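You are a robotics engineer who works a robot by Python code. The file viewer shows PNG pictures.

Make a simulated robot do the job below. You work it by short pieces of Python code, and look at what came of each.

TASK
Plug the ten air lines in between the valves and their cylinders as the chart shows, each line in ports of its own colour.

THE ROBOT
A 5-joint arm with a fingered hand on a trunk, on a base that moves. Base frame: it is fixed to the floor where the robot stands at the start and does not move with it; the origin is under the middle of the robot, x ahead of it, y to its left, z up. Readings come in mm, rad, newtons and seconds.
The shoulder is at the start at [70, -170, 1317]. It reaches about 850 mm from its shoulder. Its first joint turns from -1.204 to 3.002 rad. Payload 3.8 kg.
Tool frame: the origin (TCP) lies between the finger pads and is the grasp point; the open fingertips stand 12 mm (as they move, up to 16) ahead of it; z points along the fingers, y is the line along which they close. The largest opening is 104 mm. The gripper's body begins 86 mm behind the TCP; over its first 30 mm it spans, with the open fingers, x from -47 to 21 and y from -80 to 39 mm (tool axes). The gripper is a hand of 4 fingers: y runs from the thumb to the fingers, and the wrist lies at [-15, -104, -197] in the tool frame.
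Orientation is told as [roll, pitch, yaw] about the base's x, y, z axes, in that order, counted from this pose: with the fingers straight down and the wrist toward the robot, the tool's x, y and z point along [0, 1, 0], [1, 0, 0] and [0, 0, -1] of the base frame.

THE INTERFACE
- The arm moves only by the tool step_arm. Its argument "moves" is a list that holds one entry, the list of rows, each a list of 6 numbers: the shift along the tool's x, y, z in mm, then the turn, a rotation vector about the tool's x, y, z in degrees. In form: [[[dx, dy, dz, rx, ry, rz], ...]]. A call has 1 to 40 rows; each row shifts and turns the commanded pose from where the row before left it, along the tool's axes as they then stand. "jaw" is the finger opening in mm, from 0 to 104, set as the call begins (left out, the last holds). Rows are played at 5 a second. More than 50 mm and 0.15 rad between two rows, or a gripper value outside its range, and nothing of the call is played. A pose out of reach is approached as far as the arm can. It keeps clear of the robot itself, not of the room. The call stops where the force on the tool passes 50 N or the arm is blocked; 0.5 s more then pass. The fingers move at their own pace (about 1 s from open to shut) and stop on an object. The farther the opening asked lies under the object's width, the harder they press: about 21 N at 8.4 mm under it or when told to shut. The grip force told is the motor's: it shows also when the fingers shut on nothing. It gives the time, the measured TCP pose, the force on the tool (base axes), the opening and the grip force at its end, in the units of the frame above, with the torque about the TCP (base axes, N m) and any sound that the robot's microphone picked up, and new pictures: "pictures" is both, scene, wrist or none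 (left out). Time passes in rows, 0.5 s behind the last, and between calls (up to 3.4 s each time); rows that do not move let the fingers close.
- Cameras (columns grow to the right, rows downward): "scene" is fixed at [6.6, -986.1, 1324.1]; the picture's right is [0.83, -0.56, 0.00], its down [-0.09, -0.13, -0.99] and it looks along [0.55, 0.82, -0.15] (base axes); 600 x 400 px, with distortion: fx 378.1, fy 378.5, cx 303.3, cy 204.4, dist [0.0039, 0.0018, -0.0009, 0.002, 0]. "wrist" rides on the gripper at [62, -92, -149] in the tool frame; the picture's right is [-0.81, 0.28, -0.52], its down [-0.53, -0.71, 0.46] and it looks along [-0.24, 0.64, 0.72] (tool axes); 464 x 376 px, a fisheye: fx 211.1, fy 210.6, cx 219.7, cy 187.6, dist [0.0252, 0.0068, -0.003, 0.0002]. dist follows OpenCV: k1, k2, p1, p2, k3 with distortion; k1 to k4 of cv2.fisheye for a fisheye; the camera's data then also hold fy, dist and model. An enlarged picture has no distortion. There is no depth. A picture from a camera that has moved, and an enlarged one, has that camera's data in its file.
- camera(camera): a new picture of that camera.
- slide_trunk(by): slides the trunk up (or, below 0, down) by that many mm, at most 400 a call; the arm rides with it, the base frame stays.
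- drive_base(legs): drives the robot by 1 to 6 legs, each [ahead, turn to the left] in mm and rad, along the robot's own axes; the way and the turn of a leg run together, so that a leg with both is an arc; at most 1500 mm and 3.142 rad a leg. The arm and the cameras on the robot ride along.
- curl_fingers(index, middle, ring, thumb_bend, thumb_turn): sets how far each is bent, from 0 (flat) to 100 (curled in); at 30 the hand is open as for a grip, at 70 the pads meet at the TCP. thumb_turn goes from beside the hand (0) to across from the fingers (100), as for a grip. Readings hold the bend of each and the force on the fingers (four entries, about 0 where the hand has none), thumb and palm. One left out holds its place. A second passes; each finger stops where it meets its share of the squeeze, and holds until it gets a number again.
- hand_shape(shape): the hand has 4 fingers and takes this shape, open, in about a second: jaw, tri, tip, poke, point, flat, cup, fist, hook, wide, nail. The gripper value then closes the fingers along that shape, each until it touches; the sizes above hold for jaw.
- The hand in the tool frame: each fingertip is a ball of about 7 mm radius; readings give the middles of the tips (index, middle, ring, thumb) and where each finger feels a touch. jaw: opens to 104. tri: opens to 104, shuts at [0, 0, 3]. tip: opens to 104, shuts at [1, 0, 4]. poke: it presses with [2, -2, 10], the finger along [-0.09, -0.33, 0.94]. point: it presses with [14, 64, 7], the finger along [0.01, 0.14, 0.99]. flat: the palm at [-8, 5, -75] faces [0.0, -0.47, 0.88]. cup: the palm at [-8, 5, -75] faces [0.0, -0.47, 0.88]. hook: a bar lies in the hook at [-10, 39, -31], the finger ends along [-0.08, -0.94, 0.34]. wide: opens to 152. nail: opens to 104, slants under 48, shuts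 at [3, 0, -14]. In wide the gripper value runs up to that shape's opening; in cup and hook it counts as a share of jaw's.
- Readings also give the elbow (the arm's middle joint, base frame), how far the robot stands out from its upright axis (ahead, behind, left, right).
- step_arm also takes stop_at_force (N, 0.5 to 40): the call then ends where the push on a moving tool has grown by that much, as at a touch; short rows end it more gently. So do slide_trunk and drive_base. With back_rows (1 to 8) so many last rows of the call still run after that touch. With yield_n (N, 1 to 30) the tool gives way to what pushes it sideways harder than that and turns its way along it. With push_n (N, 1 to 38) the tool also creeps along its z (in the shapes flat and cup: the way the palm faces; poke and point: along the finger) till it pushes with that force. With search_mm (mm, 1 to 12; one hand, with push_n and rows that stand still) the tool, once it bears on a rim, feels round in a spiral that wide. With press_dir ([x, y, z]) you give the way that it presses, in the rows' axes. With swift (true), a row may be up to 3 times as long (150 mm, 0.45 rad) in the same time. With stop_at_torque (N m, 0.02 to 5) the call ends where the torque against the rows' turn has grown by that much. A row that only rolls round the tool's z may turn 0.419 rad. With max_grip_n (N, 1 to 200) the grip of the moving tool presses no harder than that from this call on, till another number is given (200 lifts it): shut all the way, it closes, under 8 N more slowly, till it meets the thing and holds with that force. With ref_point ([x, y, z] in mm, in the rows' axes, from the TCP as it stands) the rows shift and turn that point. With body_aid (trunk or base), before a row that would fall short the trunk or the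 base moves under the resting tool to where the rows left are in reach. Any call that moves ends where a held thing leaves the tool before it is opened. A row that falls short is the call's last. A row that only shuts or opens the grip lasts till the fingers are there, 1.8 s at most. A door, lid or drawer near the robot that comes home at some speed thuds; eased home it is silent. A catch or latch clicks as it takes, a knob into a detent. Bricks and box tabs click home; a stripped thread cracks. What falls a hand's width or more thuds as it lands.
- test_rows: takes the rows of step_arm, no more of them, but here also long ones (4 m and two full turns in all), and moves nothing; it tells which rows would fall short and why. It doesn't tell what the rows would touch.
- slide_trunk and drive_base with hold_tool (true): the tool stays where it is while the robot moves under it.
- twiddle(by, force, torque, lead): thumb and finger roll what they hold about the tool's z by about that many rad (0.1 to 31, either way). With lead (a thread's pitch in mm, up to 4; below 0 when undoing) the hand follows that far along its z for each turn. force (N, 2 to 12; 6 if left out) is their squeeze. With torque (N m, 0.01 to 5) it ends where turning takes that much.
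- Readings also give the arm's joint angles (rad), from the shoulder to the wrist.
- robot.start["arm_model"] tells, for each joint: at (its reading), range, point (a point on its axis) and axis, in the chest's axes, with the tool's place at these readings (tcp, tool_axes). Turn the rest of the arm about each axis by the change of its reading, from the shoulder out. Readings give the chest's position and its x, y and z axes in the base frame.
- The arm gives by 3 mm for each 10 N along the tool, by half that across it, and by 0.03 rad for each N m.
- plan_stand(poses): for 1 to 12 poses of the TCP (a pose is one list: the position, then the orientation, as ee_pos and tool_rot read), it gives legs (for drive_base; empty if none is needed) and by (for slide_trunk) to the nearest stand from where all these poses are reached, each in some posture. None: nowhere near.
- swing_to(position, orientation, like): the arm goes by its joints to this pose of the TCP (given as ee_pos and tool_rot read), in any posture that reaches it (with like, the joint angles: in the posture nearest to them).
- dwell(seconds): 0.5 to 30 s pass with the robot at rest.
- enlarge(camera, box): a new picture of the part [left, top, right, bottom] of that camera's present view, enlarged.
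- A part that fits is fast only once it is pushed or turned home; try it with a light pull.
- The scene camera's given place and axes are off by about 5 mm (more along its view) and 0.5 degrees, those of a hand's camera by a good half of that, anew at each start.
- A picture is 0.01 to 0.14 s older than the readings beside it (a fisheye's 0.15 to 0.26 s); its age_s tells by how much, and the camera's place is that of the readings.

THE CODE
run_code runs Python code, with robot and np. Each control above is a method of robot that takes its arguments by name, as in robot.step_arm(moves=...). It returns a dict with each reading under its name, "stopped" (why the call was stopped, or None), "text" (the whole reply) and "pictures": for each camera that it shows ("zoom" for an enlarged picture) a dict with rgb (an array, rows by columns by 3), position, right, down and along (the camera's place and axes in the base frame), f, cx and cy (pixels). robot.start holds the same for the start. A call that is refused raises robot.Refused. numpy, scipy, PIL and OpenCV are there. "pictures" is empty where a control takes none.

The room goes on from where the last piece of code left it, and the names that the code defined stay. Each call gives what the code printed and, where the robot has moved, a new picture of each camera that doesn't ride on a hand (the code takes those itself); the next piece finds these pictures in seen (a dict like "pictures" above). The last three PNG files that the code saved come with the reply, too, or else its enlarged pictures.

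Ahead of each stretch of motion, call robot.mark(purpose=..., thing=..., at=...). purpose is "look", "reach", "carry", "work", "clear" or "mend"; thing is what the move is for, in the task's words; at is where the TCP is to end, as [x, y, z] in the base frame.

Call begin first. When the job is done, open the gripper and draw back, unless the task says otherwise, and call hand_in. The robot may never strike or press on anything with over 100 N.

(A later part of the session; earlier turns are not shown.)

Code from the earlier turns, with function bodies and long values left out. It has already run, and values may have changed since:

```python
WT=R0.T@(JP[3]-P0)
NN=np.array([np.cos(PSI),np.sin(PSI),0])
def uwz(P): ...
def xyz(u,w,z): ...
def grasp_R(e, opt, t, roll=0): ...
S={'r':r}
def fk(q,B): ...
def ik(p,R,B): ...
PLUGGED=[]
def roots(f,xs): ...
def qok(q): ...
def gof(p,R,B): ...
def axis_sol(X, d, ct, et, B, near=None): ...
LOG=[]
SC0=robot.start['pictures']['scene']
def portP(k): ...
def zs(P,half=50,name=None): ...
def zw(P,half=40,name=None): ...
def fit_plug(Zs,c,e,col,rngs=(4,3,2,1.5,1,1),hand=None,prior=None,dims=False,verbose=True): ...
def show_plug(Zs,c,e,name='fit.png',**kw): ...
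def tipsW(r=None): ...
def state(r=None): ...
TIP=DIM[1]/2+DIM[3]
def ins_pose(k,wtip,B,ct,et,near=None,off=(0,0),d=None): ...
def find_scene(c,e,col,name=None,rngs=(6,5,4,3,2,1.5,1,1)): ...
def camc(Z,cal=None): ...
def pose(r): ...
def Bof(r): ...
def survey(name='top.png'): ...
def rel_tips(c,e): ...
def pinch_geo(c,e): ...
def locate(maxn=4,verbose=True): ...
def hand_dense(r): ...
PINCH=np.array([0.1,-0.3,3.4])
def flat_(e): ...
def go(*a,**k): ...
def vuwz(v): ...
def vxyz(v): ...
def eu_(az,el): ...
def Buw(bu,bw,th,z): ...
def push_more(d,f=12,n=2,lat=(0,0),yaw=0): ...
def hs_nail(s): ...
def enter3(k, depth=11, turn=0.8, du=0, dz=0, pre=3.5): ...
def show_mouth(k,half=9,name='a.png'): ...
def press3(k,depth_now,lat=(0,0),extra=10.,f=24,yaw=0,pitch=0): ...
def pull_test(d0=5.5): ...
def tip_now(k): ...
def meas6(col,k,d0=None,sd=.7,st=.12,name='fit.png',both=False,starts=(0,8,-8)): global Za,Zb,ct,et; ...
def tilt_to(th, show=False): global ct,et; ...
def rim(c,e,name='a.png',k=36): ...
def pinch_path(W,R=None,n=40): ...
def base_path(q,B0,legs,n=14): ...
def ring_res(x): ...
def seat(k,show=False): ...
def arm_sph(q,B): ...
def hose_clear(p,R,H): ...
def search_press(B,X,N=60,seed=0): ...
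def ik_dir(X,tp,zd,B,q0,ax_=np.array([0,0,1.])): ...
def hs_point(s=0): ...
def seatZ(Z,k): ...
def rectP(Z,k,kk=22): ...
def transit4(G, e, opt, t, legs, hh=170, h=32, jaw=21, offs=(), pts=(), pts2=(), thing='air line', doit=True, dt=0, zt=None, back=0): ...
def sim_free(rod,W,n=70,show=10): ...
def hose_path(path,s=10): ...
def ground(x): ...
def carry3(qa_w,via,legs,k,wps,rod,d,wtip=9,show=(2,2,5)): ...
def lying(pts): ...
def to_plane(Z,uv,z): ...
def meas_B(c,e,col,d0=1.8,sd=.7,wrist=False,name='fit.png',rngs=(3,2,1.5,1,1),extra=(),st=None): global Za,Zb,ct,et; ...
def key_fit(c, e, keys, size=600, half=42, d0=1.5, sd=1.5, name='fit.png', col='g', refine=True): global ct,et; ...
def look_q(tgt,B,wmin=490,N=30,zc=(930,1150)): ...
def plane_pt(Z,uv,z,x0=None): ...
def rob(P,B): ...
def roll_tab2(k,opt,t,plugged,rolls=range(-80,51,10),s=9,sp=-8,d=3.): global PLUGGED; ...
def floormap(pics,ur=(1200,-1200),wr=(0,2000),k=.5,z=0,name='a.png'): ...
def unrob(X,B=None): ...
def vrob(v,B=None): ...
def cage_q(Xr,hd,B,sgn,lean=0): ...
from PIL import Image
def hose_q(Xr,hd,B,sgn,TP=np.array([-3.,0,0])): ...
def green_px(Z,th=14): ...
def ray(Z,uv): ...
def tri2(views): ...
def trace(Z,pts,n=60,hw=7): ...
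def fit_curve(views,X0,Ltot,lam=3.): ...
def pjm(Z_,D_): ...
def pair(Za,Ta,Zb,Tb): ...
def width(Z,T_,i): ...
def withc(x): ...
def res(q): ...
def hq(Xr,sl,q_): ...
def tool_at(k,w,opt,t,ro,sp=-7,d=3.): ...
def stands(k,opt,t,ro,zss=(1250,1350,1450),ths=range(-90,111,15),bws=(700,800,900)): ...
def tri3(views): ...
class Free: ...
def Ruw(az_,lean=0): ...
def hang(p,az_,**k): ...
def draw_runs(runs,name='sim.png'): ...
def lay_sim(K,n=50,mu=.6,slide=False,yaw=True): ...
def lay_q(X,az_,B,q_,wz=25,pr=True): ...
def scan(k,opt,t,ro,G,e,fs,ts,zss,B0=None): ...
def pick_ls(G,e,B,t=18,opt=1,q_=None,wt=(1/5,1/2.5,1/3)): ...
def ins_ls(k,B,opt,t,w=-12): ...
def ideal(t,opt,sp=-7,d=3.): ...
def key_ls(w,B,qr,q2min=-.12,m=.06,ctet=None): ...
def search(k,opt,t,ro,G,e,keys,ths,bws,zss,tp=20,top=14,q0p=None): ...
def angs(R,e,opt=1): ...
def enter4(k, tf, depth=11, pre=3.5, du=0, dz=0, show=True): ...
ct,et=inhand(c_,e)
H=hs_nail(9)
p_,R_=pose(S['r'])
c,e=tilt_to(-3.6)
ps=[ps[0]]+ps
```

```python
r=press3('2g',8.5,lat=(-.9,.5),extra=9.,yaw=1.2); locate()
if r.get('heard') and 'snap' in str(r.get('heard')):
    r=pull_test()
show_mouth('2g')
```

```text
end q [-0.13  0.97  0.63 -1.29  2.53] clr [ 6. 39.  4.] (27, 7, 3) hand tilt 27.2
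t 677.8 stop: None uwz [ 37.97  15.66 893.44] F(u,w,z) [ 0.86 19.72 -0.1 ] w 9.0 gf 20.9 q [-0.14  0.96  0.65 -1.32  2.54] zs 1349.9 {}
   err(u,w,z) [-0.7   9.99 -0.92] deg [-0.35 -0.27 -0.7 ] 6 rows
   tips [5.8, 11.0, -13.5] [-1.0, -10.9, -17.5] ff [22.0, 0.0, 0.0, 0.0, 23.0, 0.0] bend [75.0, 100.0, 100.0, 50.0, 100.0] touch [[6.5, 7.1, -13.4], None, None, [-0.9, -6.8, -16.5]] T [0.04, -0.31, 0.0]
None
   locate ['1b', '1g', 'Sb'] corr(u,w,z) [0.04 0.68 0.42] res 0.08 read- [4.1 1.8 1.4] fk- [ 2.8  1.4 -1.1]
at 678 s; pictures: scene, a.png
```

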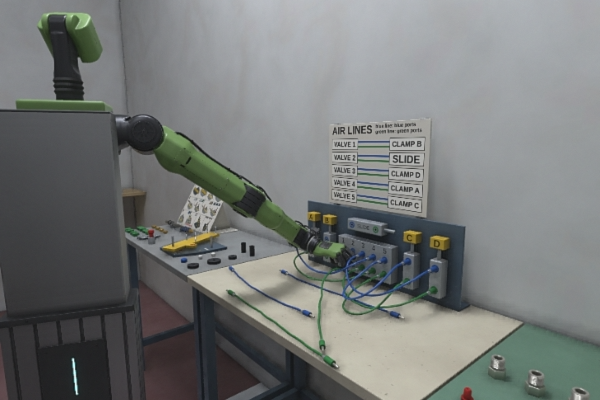

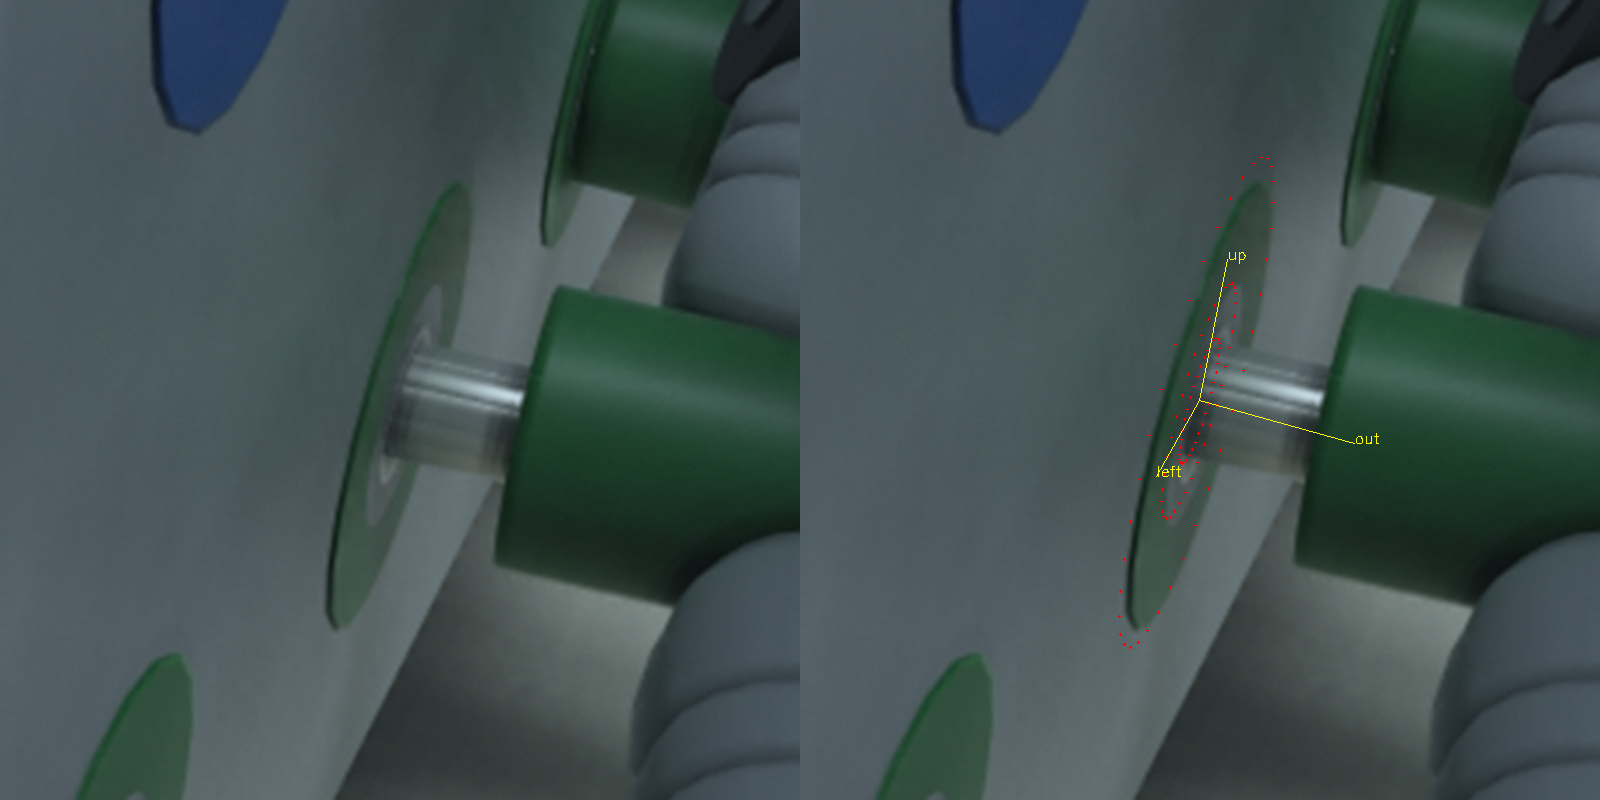

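```python
print(S['r']['text'][:700])
P=portP('2g'); c0=P+NN*(12-TIP); Zb=zw(c0+5*NN,26); Ch,rh=hand_dense(S['r'])
def pr(c,e): X=c+e*((P-c)@NN)/(e@NN); d=X-P; return np.r_[d/.3,np.cross(e,NN)/.06]
c1,e1=fit_plug([Zb],c0,NN,'g',hand=(Ch,rh*.95),rngs=(4,3,2,1.5,1,1),prior=pr); print(uwz(c1+e1*TIP),np.round(pinch_geo(c1,e1),1),rel_tips(c1,e1).round(1).tolist())
Za=zs(c1,20); show_plug([Za,Zb],c1,e1,name='fit.png',size=700,hand=(Ch,rh),half_mm=36,extra=tipsW()); rim(c1,e1)
for r_ in LOG:
    if 'snap' in str(r_.get('heard')): print(r_['clock'],np.round(vuwz(np.array(r_['contact_force'])),1),r_['grasp_force'])
```

```text
clock: 677.8
ee_pos: [851.9, -28.5, 895.4]
tool_rot: [0.485, -0.47, -1.486]
contact_force: [-19.7, -1.3, -0.1]
torque: [0.04, -0.31, 0.0]
gripper_width: 9.0
grasp_force: 20.9
shape: nail
bend: [75.0, 100.0, 100.0, 50.0, 100.0]
finger forces: [22.0, 0.0, 0.0, 0.0, 23.0, 0.0]
fingertips: [[5.8, 11.0, -13.5], [-8.0, -3.4, -59.2], [-25.0, -4.3, -65.3], [-1.0, -10.9, -17.5]]
touch: [[6.5, 7.1, -13.4], -, -, [-0.9, -6.8, -16.5]]
joint angles: [-0.141, 0.962, 0.0, 0.649, 0.0, -1.316, 2.545]
elbow: [507.8, 62.7, 1153.9]
joints allow a turn about the tool's z of: [0.175, 0.0]
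trunk travel left (down, up): [-803.0, 137.0]
robot x, y, heading: [59.8, 111.0, 1.301]
stands out: [272.0, 272.0, 309.0, 819.
  fit c [844.41 -23.73 907.15] uwz [ 44.83  19.17 907.15] e(u,w,z) [0.055, -0.998, -0.029] n [35] med 0.09 sd [0.38 0.76 0.44 1.29 0.66]
[ 46.51 -11.48 906.27] [-2.2  0.   0. ] [[0.8, -10.1, 4.9], [-5.2, 10.2, -4.9]]
   model angle to camera -4.4 -> sagitta -19.3 px (4.40 px/deg)
26.1 [ 4.  12.5  2.4] 20.8
90.0 [ 2.3 15.5  0.5] 20.7
161.9 [ 1.1 16.7 -0.3] 21.1
186.4 [ 2.5 15.6  0.6] 21.1
234.8 [-1.8 17.5 -0.7] 21.1
275.2 [-1.5 19.8  0.8] 21.0
307.8 [-5.8 12.6 -0.6] 21.3
339.3 [-0.9 16.2  2.2] 21.0
389.0 [-1.  15.3  2.8] 20.4
412.7 [-0.7 18.2 -2.1] 21.5
448.5 [-1.8 13.3 -1.3] 20.8
495.7 [-1.1 15.9 -1.7] 21.1
at 678 s; pictures: fit.png, a.png
```

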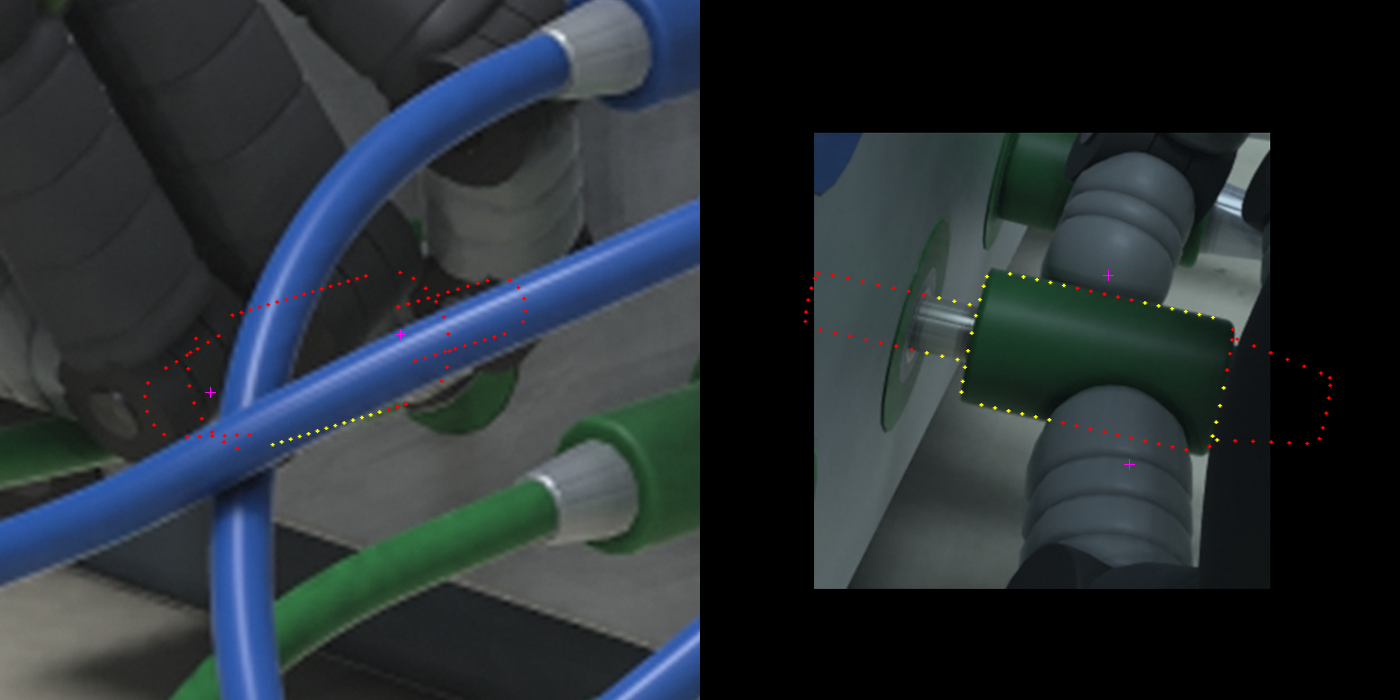

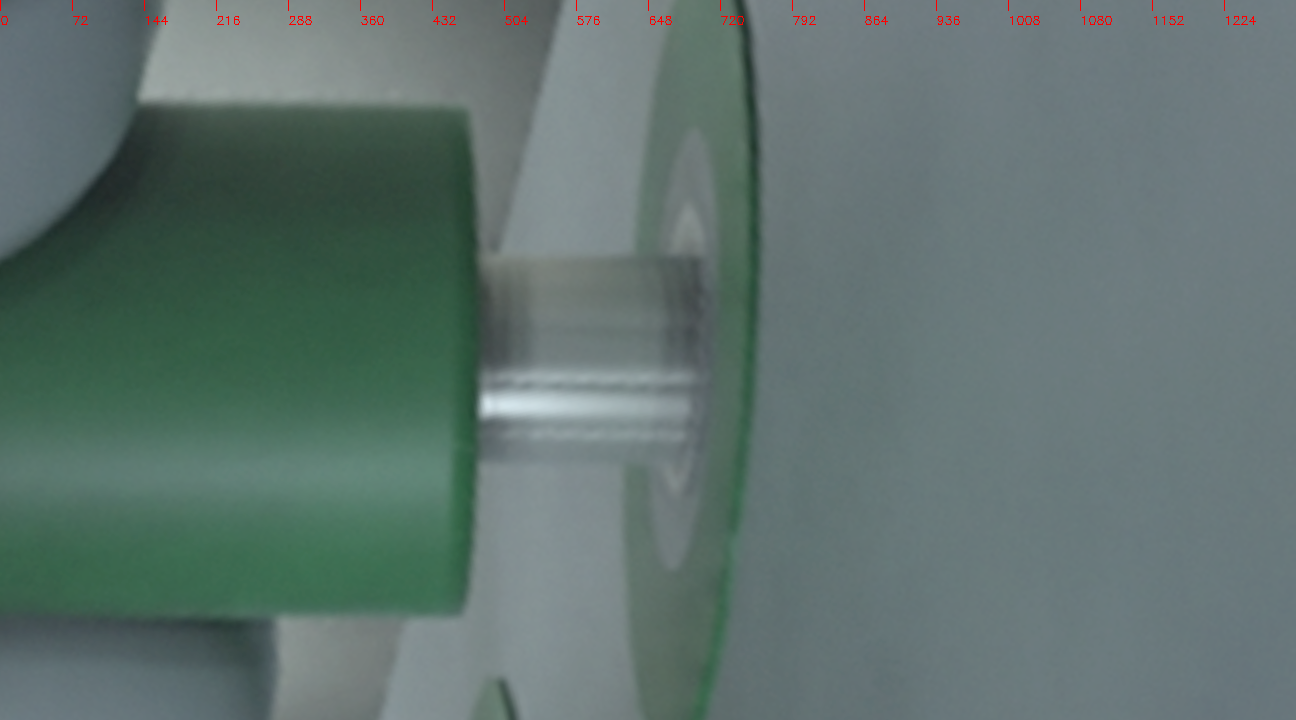

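```python
r=push_more(.8,f=10,n=5,lat=(2.4,-1.3)); locate(); show_mouth('2g')
```

```text
clr [ 9. 38.  6.]
t 679.0 stop: None uwz [ 38.57  13.38 892.98] F(u,w,z) [-2.83 19.12  1.8 ] w 9.1 gf 20.6 q [-0.13  0.96  0.64 -1.31  2.55] zs 1352.0 {}
   err(u,w,z) [-1.86 -2.29  0.35] deg [ 0.15 -0.27  0.1 ] 5 rows
   tips [5.8, 11.0, -13.5] [-1.0, -10.9, -17.5] ff [23.9, 0.0, 0.0, 0.0, 21.3, 0.0] bend [74.0, 100.0, 100.0, 50.0, 100.0] touch [[5.9, 7.3, -12.8], None, None, [-1.3, -5.5, -17.2]] T [0.09, -0.29, -0.02]
None
   locate ['1b', '1g', 'Sb'] corr(u,w,z) [-0.16  0.1   0.67] res 0.03 read- [2.3 0.2 0.4] fk- [1.1 1.1 0.8]
at 679 s; pictures: scene, a.png
```

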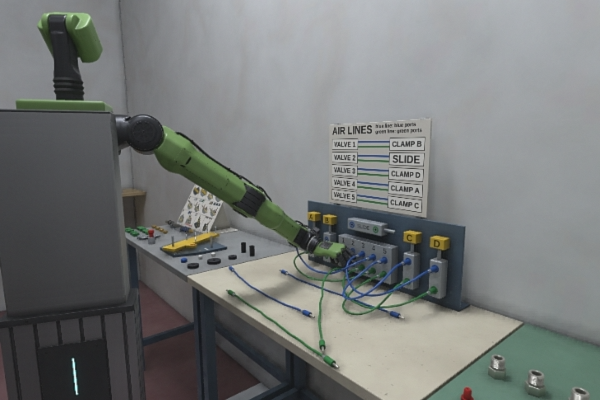

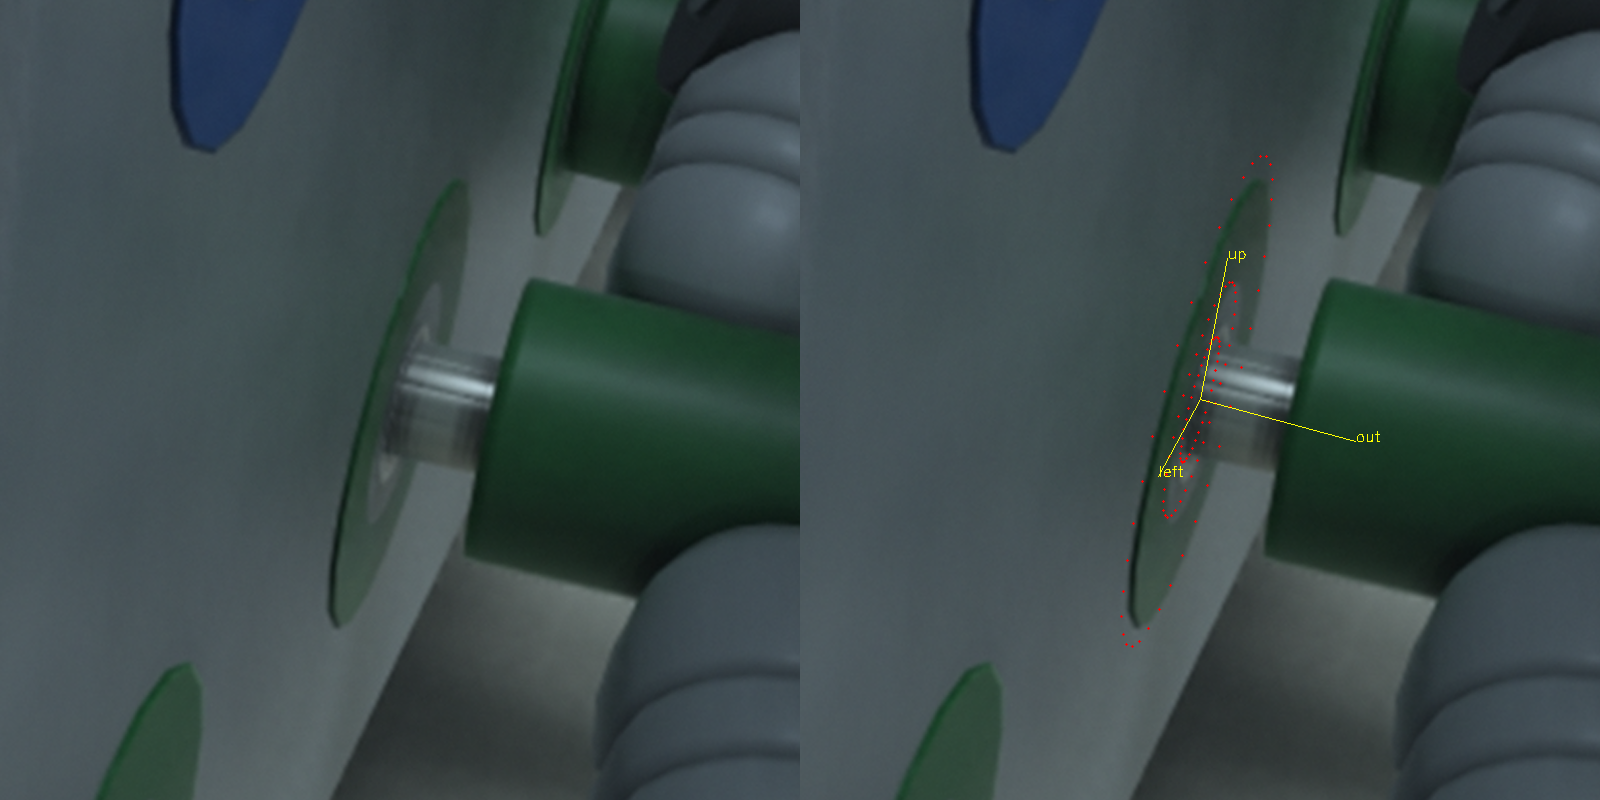

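```python
r=push_more(2.8,f=8,n=6,lat=(2.6,-1.4)); locate(); show_mouth('2g')
```

```text
clr [ 6. 38.  7.]
t 680.5 stop: None uwz [ 40.6    9.95 892.37] F(u,w,z) [-6.29 15.98  2.5 ] w 9.0 gf 21.3 q [-0.12  0.97  0.63 -1.29  2.53] zs 1348.1 {'heard': 'snap'}
   err(u,w,z) [-0.54 -0.82  0.18] deg [-0.34  0.18 -0.12] 6 rows
   tips [5.8, 12.4, -14.5] [-0.2, -11.2, -17.4] ff [25.8, 0.1, 0.0, 0.0, 18.6, 0.0] bend [74.0, 100.0, 100.0, 50.0, 100.0] touch [[5.6, 7.9, -13.0], None, None, [0.0, -6.5, -16.9]] T [0.15, -0.23, -0.08]
snap
   locate ['1b', '1g', 'Sb'] corr(u,w,z) [-1.13 -0.36  0.55] res 0.05 read- [1.9 0.9 0.7] fk- [ 0.3  1.1 -0.1]
at 681 s; pictures: scene, a.png
```

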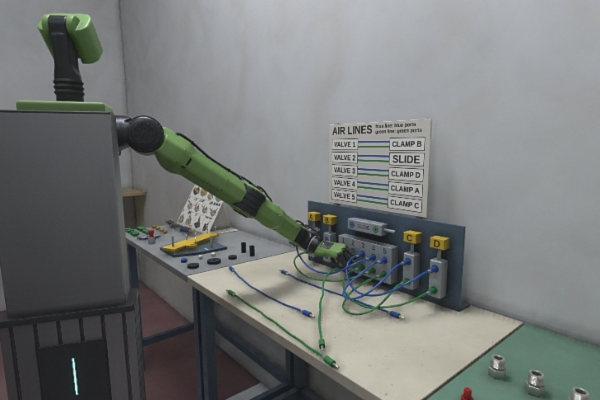

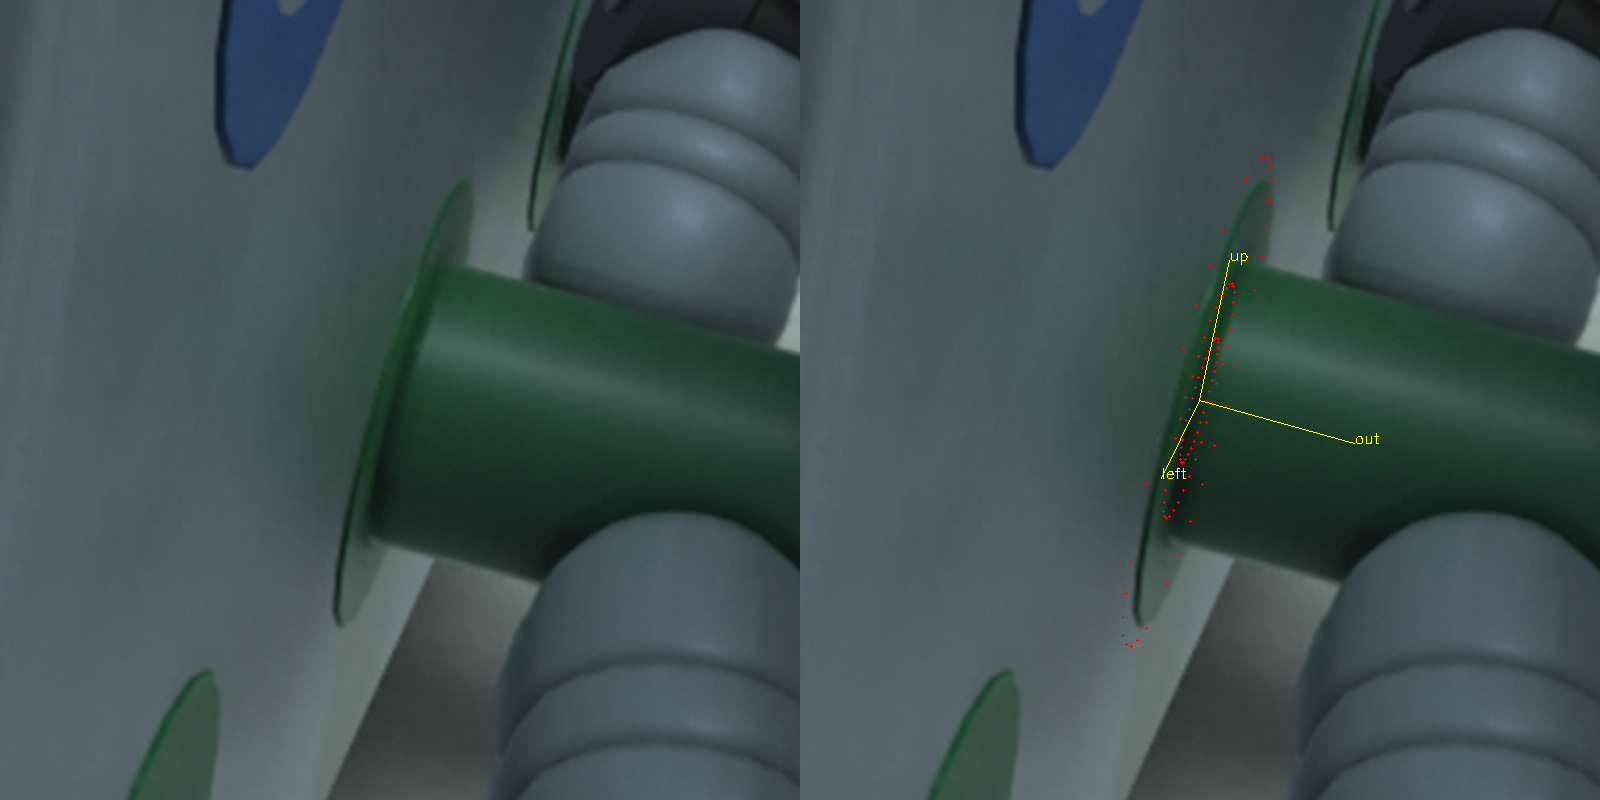

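```python
r=pull_test(); show_mouth('2g')
Zs=survey()
```

```text
t 681.5 stop: None uwz [ 42.91  11.64 893.46] F(u,w,z) [-3.34 -6.57 -0.5 ] w 7.8 gf 20.7 q [-0.16  0.96  0.68 -1.34  2.56] zs 1351.6 {}
   err(u,w,z) [  5.81 -11.44  -0.45] deg [0.92 0.44 0.8 ] 3 rows
   tips [5.9, 12.1, -13.2] [2.3, -10.7, -16.5] ff [20.9, 0.1, 0.0, 0.0, 17.7, 0.1] bend [74.0, 100.0, 100.0, 50.0, 100.0] touch [[5.9, 7.4, -12.6], None, None, [1.6, -5.0, -15.8]] T [0.06, 0.12, -0.11]
   locate ['1b', 'Bg', '1g', 'Sb'] corr(u,w,z) [-2.14  0.78 -0.23] res 0.07 read- [2.2 2.3 1.9] fk- [1.7 0.  2.7]
at 682 s; pictures: scene, a.png, top.png
```

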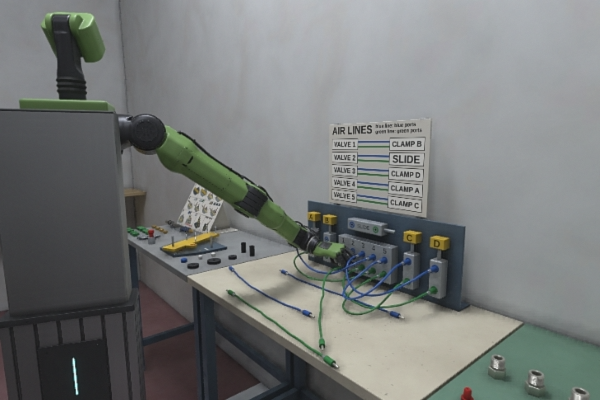

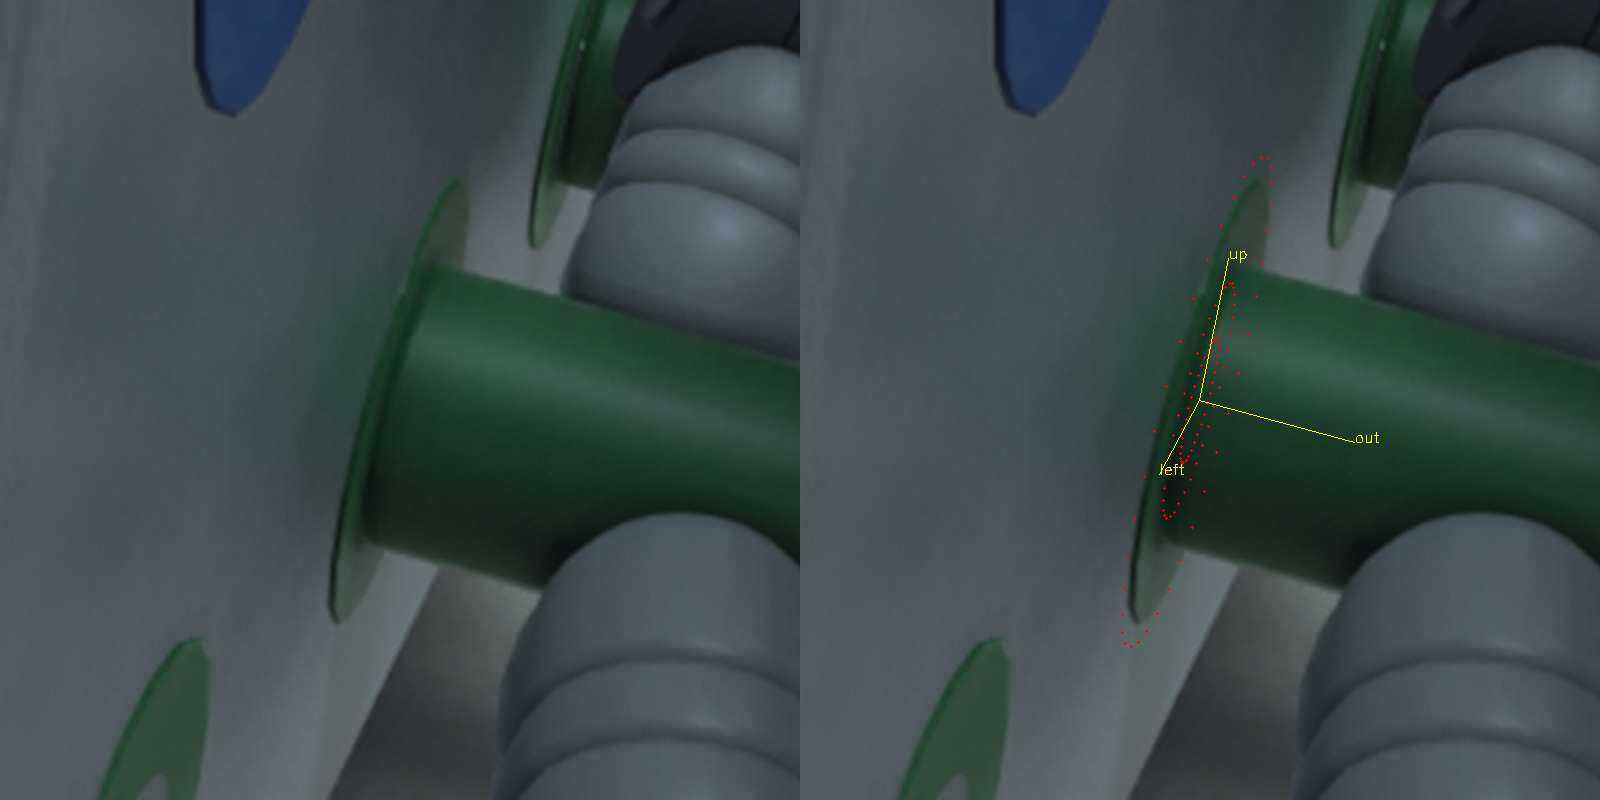

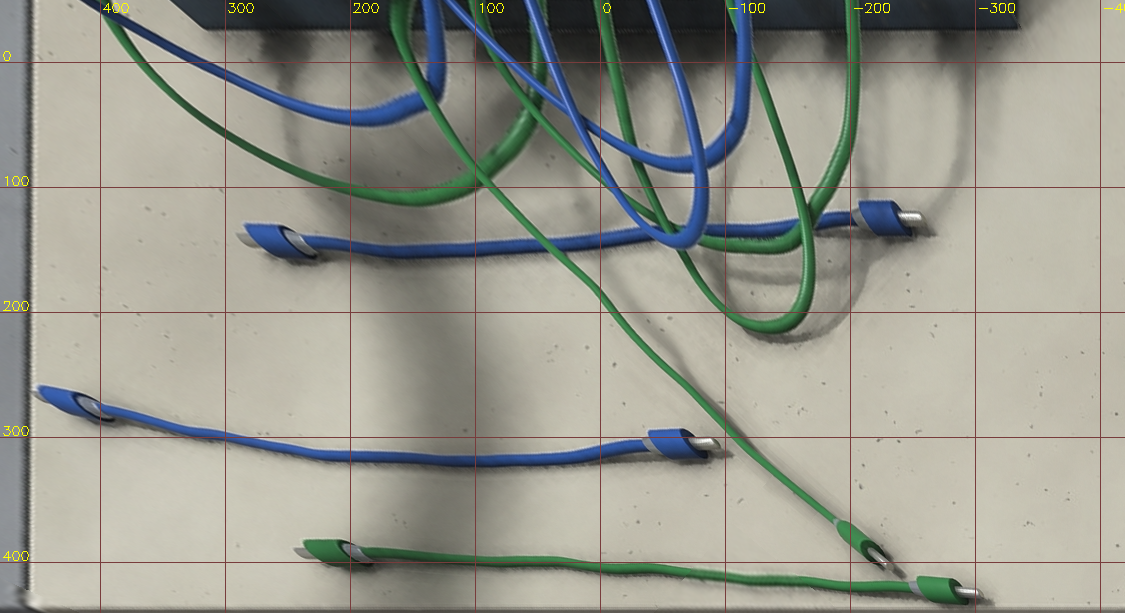

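```python
PLUGGED.append('2g')
c,e,Z=find_scene(xyz(-205,382,856),vxyz(eu_(138,0)),'g',name='f.png'); G=c-6*e; cS,eS=c.copy(),e.copy()
for t_ in (10,15,20,25,32): roll_tab2('Sg',-1,t_,[],rolls=range(-30,71,10))
print(pick_ls(G,e,Bof(S['r']),20,-1))
```

```text
fit c [ 508.25 -316.84  856.09] uwz [-209.82  385.32  856.09] e(u,w,z) [-0.751, 0.644, 0.148] n [64] med 0.0 sd [0.36 0.49 0.3  0.13 0.28]
Sg B 10 [] -30:-14(18)/72(1) -20:-7(18)/77(1) -10:-1(14)/81(0) 0:-0(14)/83(0) 10:3(12)/83(7) 20:3(12)/77(7) 30:1(16)/71(7) 40:-2(16)/65(7) 50:-4(26)/60(7) 60:-13(26)/26(26) 70:-12(22)/-11(26)
Sg B 15 [] -30:-12(18)/72(1) -20:-5(18)/76(1) -10:1(14)/81(1) 0:2(14)/83(0) 10:4(12)/82(7) 20:4(12)/76(7) 30:2(16)/70(7) 40:-1(16)/65(7) 50:-1(16)/60(7) 60:-3(24)/27(26) 70:-4(22)/-7(26)
Sg B 20 [] -30:-10(18)/71(1) -20:-3(18)/76(1) -10:3(14)/81(1) 0:4(14)/83(0) 10:6(12)/82(7) 20:6(12)/76(7) 30:4(16)/70(7) 40:1(16)/65(7) 50:1(16)/60(7) 60:3(16)/32(26) 70:4(17)/2(26)
Sg B 25 [] -30:-8(18)/71(1) -20:-1(18)/76(1) -10:5(14)/81(1) 0:6(14)/83(0) 10:8(12)/82(7) 20:8(12)/76(7) 30:6(16)/70(7) 40:3(16)/65(7) 50:3(16)/60(7) 60:5(16)/38(26) 70:6(17)/13(26)
Sg B 32 [] -30:-4(18)/71(1) -20:2(18)/76(1) -10:8(14)/81(1) 0:9(14)/83(0) 10:11(12)/81(7) 20:11(12)/75(7) 30:9(16)/70(7) 40:7(16)/64(7) 50:7(16)/59(7) 60:9(16)/49(26) 70:9(17)/30(26)
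(array([-1.05,  0.61,  1.22, -1.53,  2.42]), array([-11.74,  32.99,  40.14]), np.float64(106.72126626852892))
at 682 s; pictures: f.png
```

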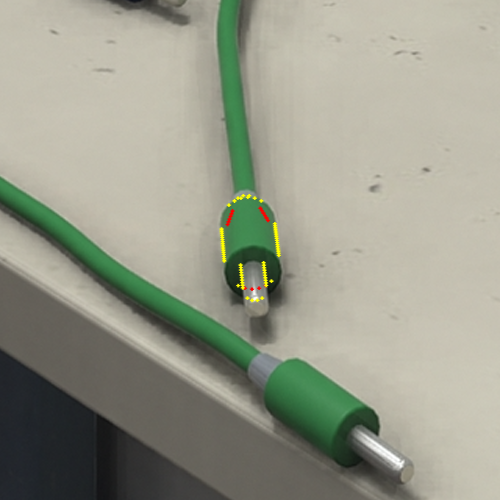

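```python
cS=xyz(-207,383,856); eS=vxyz(eu_(139,0)); G=cS-6*eS
keysS=[(-235,330,900,170,0),(-215,230,985,205,0),(-140,120,1040,245,0),(-65,60,1050,267,0)]
for ro_ in (0,15,30):
    print('roll',ro_); search('Sg',-1,26,ro_,G,eS,keysS,range(-90,91,10),(700,760,820,900),(1280,1350,1420,1480),tp=22,top=6)
```

```text
roll 0
453.1 1480 760 90 -279 [-0.79  1.38  1.11  0.17  1.  ] [ 31.  81. 107.  61.] [ 2. 22.  1.] [-0.4   0.37  1.52 -1.78  2.05]
482.9 1480 760 80 -179 [-0.79  1.4   1.18  0.22  0.89] [ 32.  81. 108.  71.] [-2. 22. -1.] [-0.52  0.39  1.6  -1.69  1.99]
504.9 1480 760 70 -46 [-0.79  1.39  1.13  0.4   0.76] [ 42.  79. 107.  77.] [-3. 22. -2.] [-0.69  0.48  1.61 -1.49  1.94]
628.1 1480 700 60 235 [-0.83  1.24  0.63  1.02  0.48] [ 85. 104.  88.  45.] [ 22.   1. -19.] [-1.05  0.63  0.91  0.13  1.81]
718.2 1480 760 70 127 [-0.78  1.22  0.59  0.93  0.59] [73. 99. 98. 64.] [ 37. -10. -22.] [-1.05  0.62  0.94  0.28  1.83]
roll 15
249.7 1480 760 90 -326 [-0.48  1.18  0.98  0.3   0.82] [10. 68. 88.  1.] [-0. 22. -0.] [-0.26  0.35  1.44 -1.83  2.03]
286.9 1480 760 80 -218 [-0.52  1.2   1.07  0.37  0.75] [16. 71. 95.  1.] [-4. 22. -3.] [-0.42  0.37  1.56 -1.75  1.98]
294.7 1480 700 70 -169 [-0.58  1.21  1.4   0.2   0.67] [14. 71. 95.  1.] [-14.  24.  -9.] [-0.48  0.28  1.67 -1.75  1.95]
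474.3 1480 760 70 -61 [-0.58  1.21  0.96  0.64  0.67] [ 36.  77. 104.  74.] [-4. 22. -2.] [-0.66  0.47  1.62 -1.52  1.93]
480.4 1480 700 60 -23 [-0.64  1.24  1.28  0.48  0.6 ] [ 28.  77. 105.  77.] [-11.  23.  -8.] [-0.69  0.41  1.69 -1.51  1.86]
786.5 1420 760 70 -166 [-0.57  1.38  1.26  0.33  0.84] [ 39. 106. 129.  99.] [-5. 22. -4.] [-0.49  0.43  1.84 -1.89  1.87]
roll 30
19.8 1420 700 70 -258 [-0.36  1.12  1.44  0.21  0.68] [ 6. 12.  0.  0.] [ -8.  20. -16.] [-0.39  0.24  1.9  -1.93  1.86]
144.6 1480 760 90 -372 [-0.17  1.01  0.74  0.52  0.66] [ 1. 51. 68.  1.] [-2. 22. -1.] [-0.13  0.33  1.33 -1.85  2.01]
195.4 1480 700 70 -207 [-0.38  1.01  1.25  0.41  0.57] [ 0. 56. 78.  1.] [-16.  24. -10.] [-0.38  0.24  1.63 -1.81  1.96]
199.0 1480 760 80 -256 [-0.27  1.03  0.87  0.59  0.64] [ 1. 59. 80.  1.] [-6. 23. -4.] [-0.32  0.34  1.51 -1.79  1.96]
350.9 1420 760 90 -419 [-0.21  1.13  0.96  0.33  0.79] [  5.  81. 103.   1.] [ 9. 17. -7.] [-0.17  0.38  1.64 -1.93  1.88]
386.8 1420 760 80 -316 [-0.29  1.14  1.1   0.37  0.76] [ 10.  86. 108.   1.] [ 2. 19. -8.] [-0.3   0.36  1.77 -1.93  1.86]
at 682 s; pictures: none, as the robot has not moved
```

```python
def stands_for(p_,R_,zss=(1350,),ths=range(-90,111,15),bws=(700,780,860,940),lab=''):
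    print(lab,'wrist',np.round(uwz(p_+R_@WT)))
    for zz in zss:
        for bw in bws:
            o=[]
            for th in ths:
                for bu in roots(lambda u:gof(p_,R_,Buw(u,bw,th,zz)),np.arange(-900,1001,50.)):
                    q=ik(p_,R_,Buw(bu,bw,th,zz))[0]
                    if qok(q) and q[2]>.5 and q[1]>-.12: o.append(f'{th}:u{bu:.0f}({q[0]:.1f},{q[1]:.1f},{q[2]:.1f},{q[3]:.1f},{q[4]:.1f})')
            print('  ',zz,bw,' '.join(o))
def pick_pose(G,e,opt,t,ro=0): R_=grasp_R(flat_(e),opt,np.radians(t),np.radians(ro)); return G-R_@PINCH,R_
stands_for(*pick_pose(G,eS,-1,22),zss=(1350,1450),lab='B pick')
for ro_ in (10,25,35): stands_for(*tool_at('Sg',-12,-1,26,ro_),zss=(1350,1450),lab=f'Sg B {ro_}')
```

```text
B pick wrist [ -94.  423. 1033.]
   1350 700 -15:u451(0.3,0.5,1.2,-0.9,0.2) 0:u338(-0.2,0.7,1.7,-1.2,0.7) 15:u255(-0.6,0.9,1.9,-1.3,1.3) 30:u185(-0.9,1.0,2.0,-1.4,1.7) 75:u-81(-1.0,0.5,2.2,-1.9,2.1)
   1350 780 0:u389(0.1,0.6,1.3,-1.0,0.5) 15:u256(-0.3,0.8,1.7,-1.3,1.0) 30:u145(-0.6,0.8,1.9,-1.5,1.4) 45:u40(-0.7,0.7,2.1,-1.7,1.6) 60:u-75(-0.6,0.6,2.1,-1.9,1.8)
   1350 860 15:u293(0.0,0.7,1.4,-1.2,0.8) 30:u143(-0.3,0.8,1.7,-1.5,1.2) 45:u10(-0.4,0.7,1.9,-1.8,1.4) 105:u-639(0.6,0.6,0.5,-1.8,1.8)
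   1350 940 30:u171(-0.0,0.7,1.4,-1.4,1.0) 45:u6(-0.1,0.7,1.6,-1.7,1.3) 60:u-153(-0.1,0.6,1.6,-1.9,1.5) 90:u-496(0.4,0.6,0.9,-1.9,1.6)
   1450 700 0:u448(0.1,0.6,0.8,-0.5,0.5) 15:u392(-0.4,0.8,1.1,-0.7,1.1) 30:u383(-0.7,0.9,1.1,-0.6,1.5) 90:u-179(-0.7,0.3,1.8,-1.8,2.2) 105:u-597(0.4,0.3,0.8,-1.9,2.1)
   1450 780 15:u390(-0.0,0.7,0.9,-0.7,0.8) 30:u288(-0.5,0.8,1.3,-0.9,1.3) 45:u185(-0.8,0.8,1.5,-1.1,1.7) 60:u55(-0.8,0.6,1.7,-1.4,1.9) 75:u-126(-0.6,0.5,1.7,-1.7,2.0) 90:u-383(-0.1,0.4,1.4,-1.9,2.0)
   1450 860 30:u275(-0.2,0.7,1.0,-0.9,1.1) 45:u123(-0.5,0.7,1.4,-1.2,1.5) 60:u-34(-0.5,0.6,1.5,-1.5,1.7) 75:u-220(-0.3,0.5,1.5,-1.7,1.8) 90:u-437(0.1,0.5,1.0,-1.8,1.8)
   1450 940 45:u118(-0.2,0.7,1.1,-1.2,1.3) 60:u-65(-0.2,0.6,1.3,-1.5,1.5) 75:u-254(-0.0,0.6,1.1,-1.6,1.7) 90:u-431(0.3,0.6,0.6,-1.6,1.7)
Sg B 10 wrist [-185.   90. 1202.]
   1350 700 
   1350 780 
   1350 860 
   1350 940 
   1450 700 105:u-504(-0.6,1.3,1.1,-0.0,1.1)
   1450 780 75:u-151(-0.6,1.3,1.1,0.4,0.8) 90:u-315(-0.6,1.3,1.0,0.3,1.0) 105:u-427(-0.6,1.3,0.7,0.4,1.1)
   1450 860 
   1450 940 
Sg B 25 wrist [-221.   90. 1163.]
   1350 700 
   1350 780 
   1350 860 
   1350 940 
   1450 700 60:u-85(-0.5,1.2,1.3,0.5,0.6) 75:u-281(-0.4,1.1,1.4,0.2,0.7) 90:u-438(-0.3,1.1,1.2,0.1,0.7) 105:u-563(-0.2,1.1,0.9,0.1,0.8)
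   1450 780 75:u-174(-0.4,1.2,0.9,0.6,0.7) 90:u-356(-0.3,1.1,0.8,0.5,0.8)
   1450 860 
   1450 940 
Sg B 35 wrist [-238.   90. 1132.]
   1350 700 45:u62(-0.4,1.3,1.2,0.9,0.8) 45:u159(-0.4,1.3,0.9,1.2,0.8) 75:u-361(-0.2,1.2,1.5,0.1,0.8) 90:u-510(-0.1,1.2,1.3,-0.0,0.8) 105:u-632(-0.0,1.2,0.9,0.1,0.9)
   1350 780 60:u-64(-0.3,1.3,1.0,0.8,0.8) 75:u-293(-0.2,1.2,1.2,0.4,0.9) 90:u-447(-0.2,1.2,1.0,0.3,0.9)
   1350 860 
   1350 940 
   1450 700 60:u-95(-0.4,1.1,1.2,0.6,0.6) 75:u-313(-0.2,1.0,1.3,0.3,0.6) 90:u-481(-0.1,0.9,1.0,0.2,0.6) 105:u-599(0.1,1.0,0.6,0.4,0.6)
   1450 780 75:u-183(-0.2,1.1,0.8,0.8,0.7) 90:u-377(-0.1,1.0,0.6,0.6,0.7)
   1450 860 
   1450 940
at 682 s; pictures: none, as the robot has not moved
```

```python
stands_for(*pick_pose(G,eS,1,18),zss=(1150,1250,1350,1450),lab='A pick',ths=range(-120,121,15))
for ro_ in (-10,10,28,45): stands_for(*tool_at('Sg',-12,1,20,ro_),zss=(1400,1480),lab=f'Sg A {ro_}',bws=(700,800,900))
```

```text
A pick wrist [-216.  252. 1025.]
   1150 700 
   1150 780 
   1150 860 
   1150 940 
   1250 700 
   1250 780 
   1250 860 
   1250 940 
   1350 700 
   1350 780 
   1350 860 
   1350 940 
   1450 700 
   1450 780 
   1450 860 
   1450 940 
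Sg A -10 wrist [  80.  105. 1196.]
   1400 700 30:u393(0.2,0.9,1.3,-1.5,1.9) 45:u178(0.1,0.9,1.6,-1.9,2.2) 105:u-398(0.6,1.0,0.5,-1.9,2.5)
   1400 800 45:u320(0.4,1.0,0.9,-1.3,1.9) 60:u75(0.3,0.9,1.1,-1.8,2.2) 75:u-94(0.4,0.9,1.0,-1.9,2.3) 90:u-221(0.5,1.0,0.6,-1.8,2.3)
   1400 900 
   1480 700 45:u235(-0.0,0.9,1.4,-1.6,2.2) 60:u49(0.0,0.8,1.4,-1.9,2.4) 90:u-275(0.4,0.8,0.9,-1.9,2.6)
   1480 800 60:u134(0.2,0.9,0.9,-1.5,2.2) 75:u-52(0.3,0.9,0.8,-1.6,2.4)
   1480 900 
Sg A 10 wrist [  21.  105. 1233.]
   1400 700 15:u364(0.6,0.6,1.1,-1.5,1.6) 30:u176(0.4,0.6,1.5,-1.8,1.9) 90:u-419(0.7,0.7,0.8,-1.9,2.6)
   1400 800 45:u77(0.6,0.7,1.1,-1.7,2.0) 60:u-92(0.6,0.7,1.1,-1.8,2.2) 75:u-235(0.7,0.8,0.8,-1.7,2.3)
   1400 900 
   1480 700 30:u205(0.3,0.6,1.3,-1.5,2.0) 45:u44(0.2,0.6,1.5,-1.7,2.2) 60:u-114(0.3,0.6,1.4,-1.9,2.4) 75:u-273(0.5,0.6,1.1,-1.8,2.6)
   1480 800 45:u108(0.5,0.7,0.9,-1.4,2.0) 60:u-68(0.5,0.7,0.9,-1.5,2.3)
   1480 900 
Sg A 28 wrist [ -40.  105. 1246.]
   1400 700 0:u292(0.9,0.2,0.9,-1.5,1.5) 15:u143(0.6,0.2,1.4,-1.7,1.8) 30:u6(0.5,0.3,1.5,-1.9,2.0) 45:u-133(0.5,0.3,1.5,-1.9,2.3) 60:u-280(0.6,0.4,1.3,-1.9,2.5) 75:u-425(0.8,0.5,0.9,-1.8,2.6)
   1400 800 30:u39(0.9,0.3,0.9,-1.6,1.9) 45:u-115(0.8,0.4,1.0,-1.6,2.2) 60:u-255(0.9,0.5,0.8,-1.6,2.3)
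   1400 900 
   1480 700 15:u152(0.6,0.2,1.2,-1.5,1.8) 30:u17(0.5,0.3,1.4,-1.6,2.1) 45:u-121(0.4,0.3,1.4,-1.7,2.3) 60:u-269(0.5,0.4,1.2,-1.7,2.5) 75:u-413(0.7,0.5,0.8,-1.5,2.6)
   1480 800 30:u57(0.8,0.3,0.6,-1.3,1.9) 45:u-100(0.8,0.4,0.7,-1.4,2.2) 60:u-236(0.9,0.5,0.5,-1.3,2.3)
   1480 900 
Sg A 45 wrist [ -98.  105. 1241.]
   1400 700 15:u-49(0.7,-0.1,1.3,-1.7,2.0) 30:u-168(0.7,0.0,1.3,-1.7,2.2) 45:u-300(0.7,0.1,1.2,-1.7,2.4) 60:u-442(0.9,0.2,0.9,-1.5,2.6)
   1400 800 
   1400 900 
   1480 700 15:u-52(0.6,-0.1,1.1,-1.4,2.0) 30:u-167(0.6,0.0,1.1,-1.5,2.2) 45:u-295(0.7,0.1,1.0,-1.4,2.4) 60:u-432(0.9,0.2,0.6,-1.2,2.6)
   1480 800 
   1480 900
at 682 s; pictures: none, as the robot has not moved
```

```python
for ro_ in (-25,-15,-5): stands_for(*tool_at('Sg',-12,-1,34,ro_),zss=(1400,1480),lab=f'Sg B {ro_}',bws=(700,800,900))
for t_ in (32,38): roll_tab2('Sg',-1,t_,[],rolls=range(-30,11,5))
print(uwz(camc(SC0)[0]))
```

```text
Sg B -25 wrist [ -77.  114. 1241.]
   1400 700 30:u-181(0.7,-0.1,1.3,-1.4,-1.4) 45:u-287(0.7,0.1,1.2,-1.4,-1.2) 60:u-405(0.8,0.2,1.0,-1.3,-1.1)
   1400 800 
   1400 900 
   1480 700 30:u-184(0.6,-0.1,1.1,-1.2,-1.4) 45:u-283(0.7,0.1,1.0,-1.2,-1.2) 60:u-394(0.8,0.2,0.8,-1.1,-1.1)
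   1480 800 75:u165(-1.0,1.3,0.7,0.6,0.5)
   1480 900 
Sg B -15 wrist [-110.  114. 1234.]
   1400 700 45:u-392(0.9,-0.0,0.9,-1.1,-1.1) 60:u-495(1.0,0.1,0.6,-1.0,-1.0)
   1400 800 
   1400 900 
   1480 700 45:u-396(0.9,-0.0,0.5,-0.8,-1.1)
   1480 800 75:u142(-0.9,1.2,0.5,0.7,0.5) 105:u-304(-1.1,1.4,0.9,0.2,1.1)
   1480 900 
Sg B -5 wrist [-141.  114. 1221.]
   1400 700 
   1400 800 
   1400 900 
   1480 700 
   1480 800 75:u-66(-0.8,1.4,1.0,0.3,0.7) 90:u-237(-0.8,1.4,1.0,0.2,0.9) 105:u-346(-0.8,1.3,0.8,0.2,1.0)
   1480 900 
Sg B 32 [] -30:-4(18)/71(1) -25:-1(18)/73(1) -20:2(18)/76(1) -15:5(18)/78(1) -10:8(14)/81(1) -5:9(14)/82(0) 0:9(14)/83(0) 5:11(14)/84(6) 10:11(12)/81(7)
Sg B 38 [] -30:0(18)/71(1) -25:3(18)/73(1) -20:5(18)/76(1) -15:8(18)/78(1) -10:11(14)/80(1) -5:11(14)/82(0) 0:12(14)/83(0) 5:13(12)/83(6) 10:13(12)/81(7)
[-824.02  956.59 1323.75]
at 682 s; pictures: none, as the robot has not moved
```

```python
ct,et=ideal(22,-1); B1=Buw(-225,760,80,1478); qp,a_,c_=pick_ls(G,eS,B1,22,-1); print(qp,a_)
x=ins_pose('Sg',9,B1,ct,et); print(np.degrees(x[0]),x[1])
for f_ in np.linspace(0,1,9):
    q=qp+(x[1]-qp)*f_; p_,R_=fk(q,B1); e_=vuwz(R_@et); print(np.round(q,2),np.round(uwz(p_+R_@ct)),'az',round(np.degrees(np.arctan2(e_[1],e_[0]))%360),'el',round(np.degrees(np.arcsin(e_[2]))),'z',np.round(vuwz(R_[:,2]),2))
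for w in keysS:
    sol=axis_sol(xyz(*w[:3])+vxyz(eu_(*w[3:5]))*TIP,vxyz(eu_(*w[3:5])),ct+et*TIP,et,B1); print(w,[(round(np.degrees(s_[0])),np.round(s_[1],2).tolist()) for s_ in sol])
```

```text
[-0.4   0.36  1.57 -1.76  1.97] [-4.1  22.46 -2.66]
-66.5763950279288 [ 0.63  0.7   0.61 -1.49 -1.1 ]
[-0.4   0.36  1.57 -1.76  1.97] [-207.  384.  853.] az 135 el 0 z [-0.24  0.3  -0.92]
[-0.27  0.41  1.45 -1.73  1.59] [-175.  345.  855.] az 151 el 8 z [-0.37  0.37 -0.85]
[-0.14  0.45  1.33 -1.7   1.21] [-146.  303.  865.] az 169 el 15 z [-0.52  0.38 -0.77]
[-0.01  0.49  1.21 -1.66  0.82] [-121.  259.  884.] az 186 el 19 z [-0.66  0.33 -0.67]
[ 0.11  0.53  1.09 -1.63  0.44] [-100.  213.  910.] az 205 el 20 z [-0.78  0.24 -0.57]
[ 0.24  0.58  0.97 -1.59  0.05] [-82. 167. 941.] az 222 el 19 z [-0.87  0.11 -0.49]
[ 0.37  0.62  0.85 -1.56 -0.33] [-69. 122. 976.] az 239 el 15 z [-0.91 -0.04 -0.42]
[ 0.5   0.66  0.73 -1.52 -0.71] [ -59.   79. 1012.] az 255 el 8 z [-0.9  -0.21 -0.38]
[ 0.63  0.7   0.61 -1.49 -1.1 ] [ -52.   40. 1048.] az 270 el 0 z [-0.85 -0.37 -0.37]
(-235, 330, 900, 170, 0) [(-8, [-0.67, 0.58, 1.83, -1.51, 1.6])]
(-215, 230, 985, 205, 0) [(-3, [-1.02, 1.15, 2.0, -1.18, 1.67])]
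(-140, 120, 1040, 245, 0) []
(-65, 60, 1050, 267, 0) []
at 682 s; pictures: none, as the robot has not moved
```

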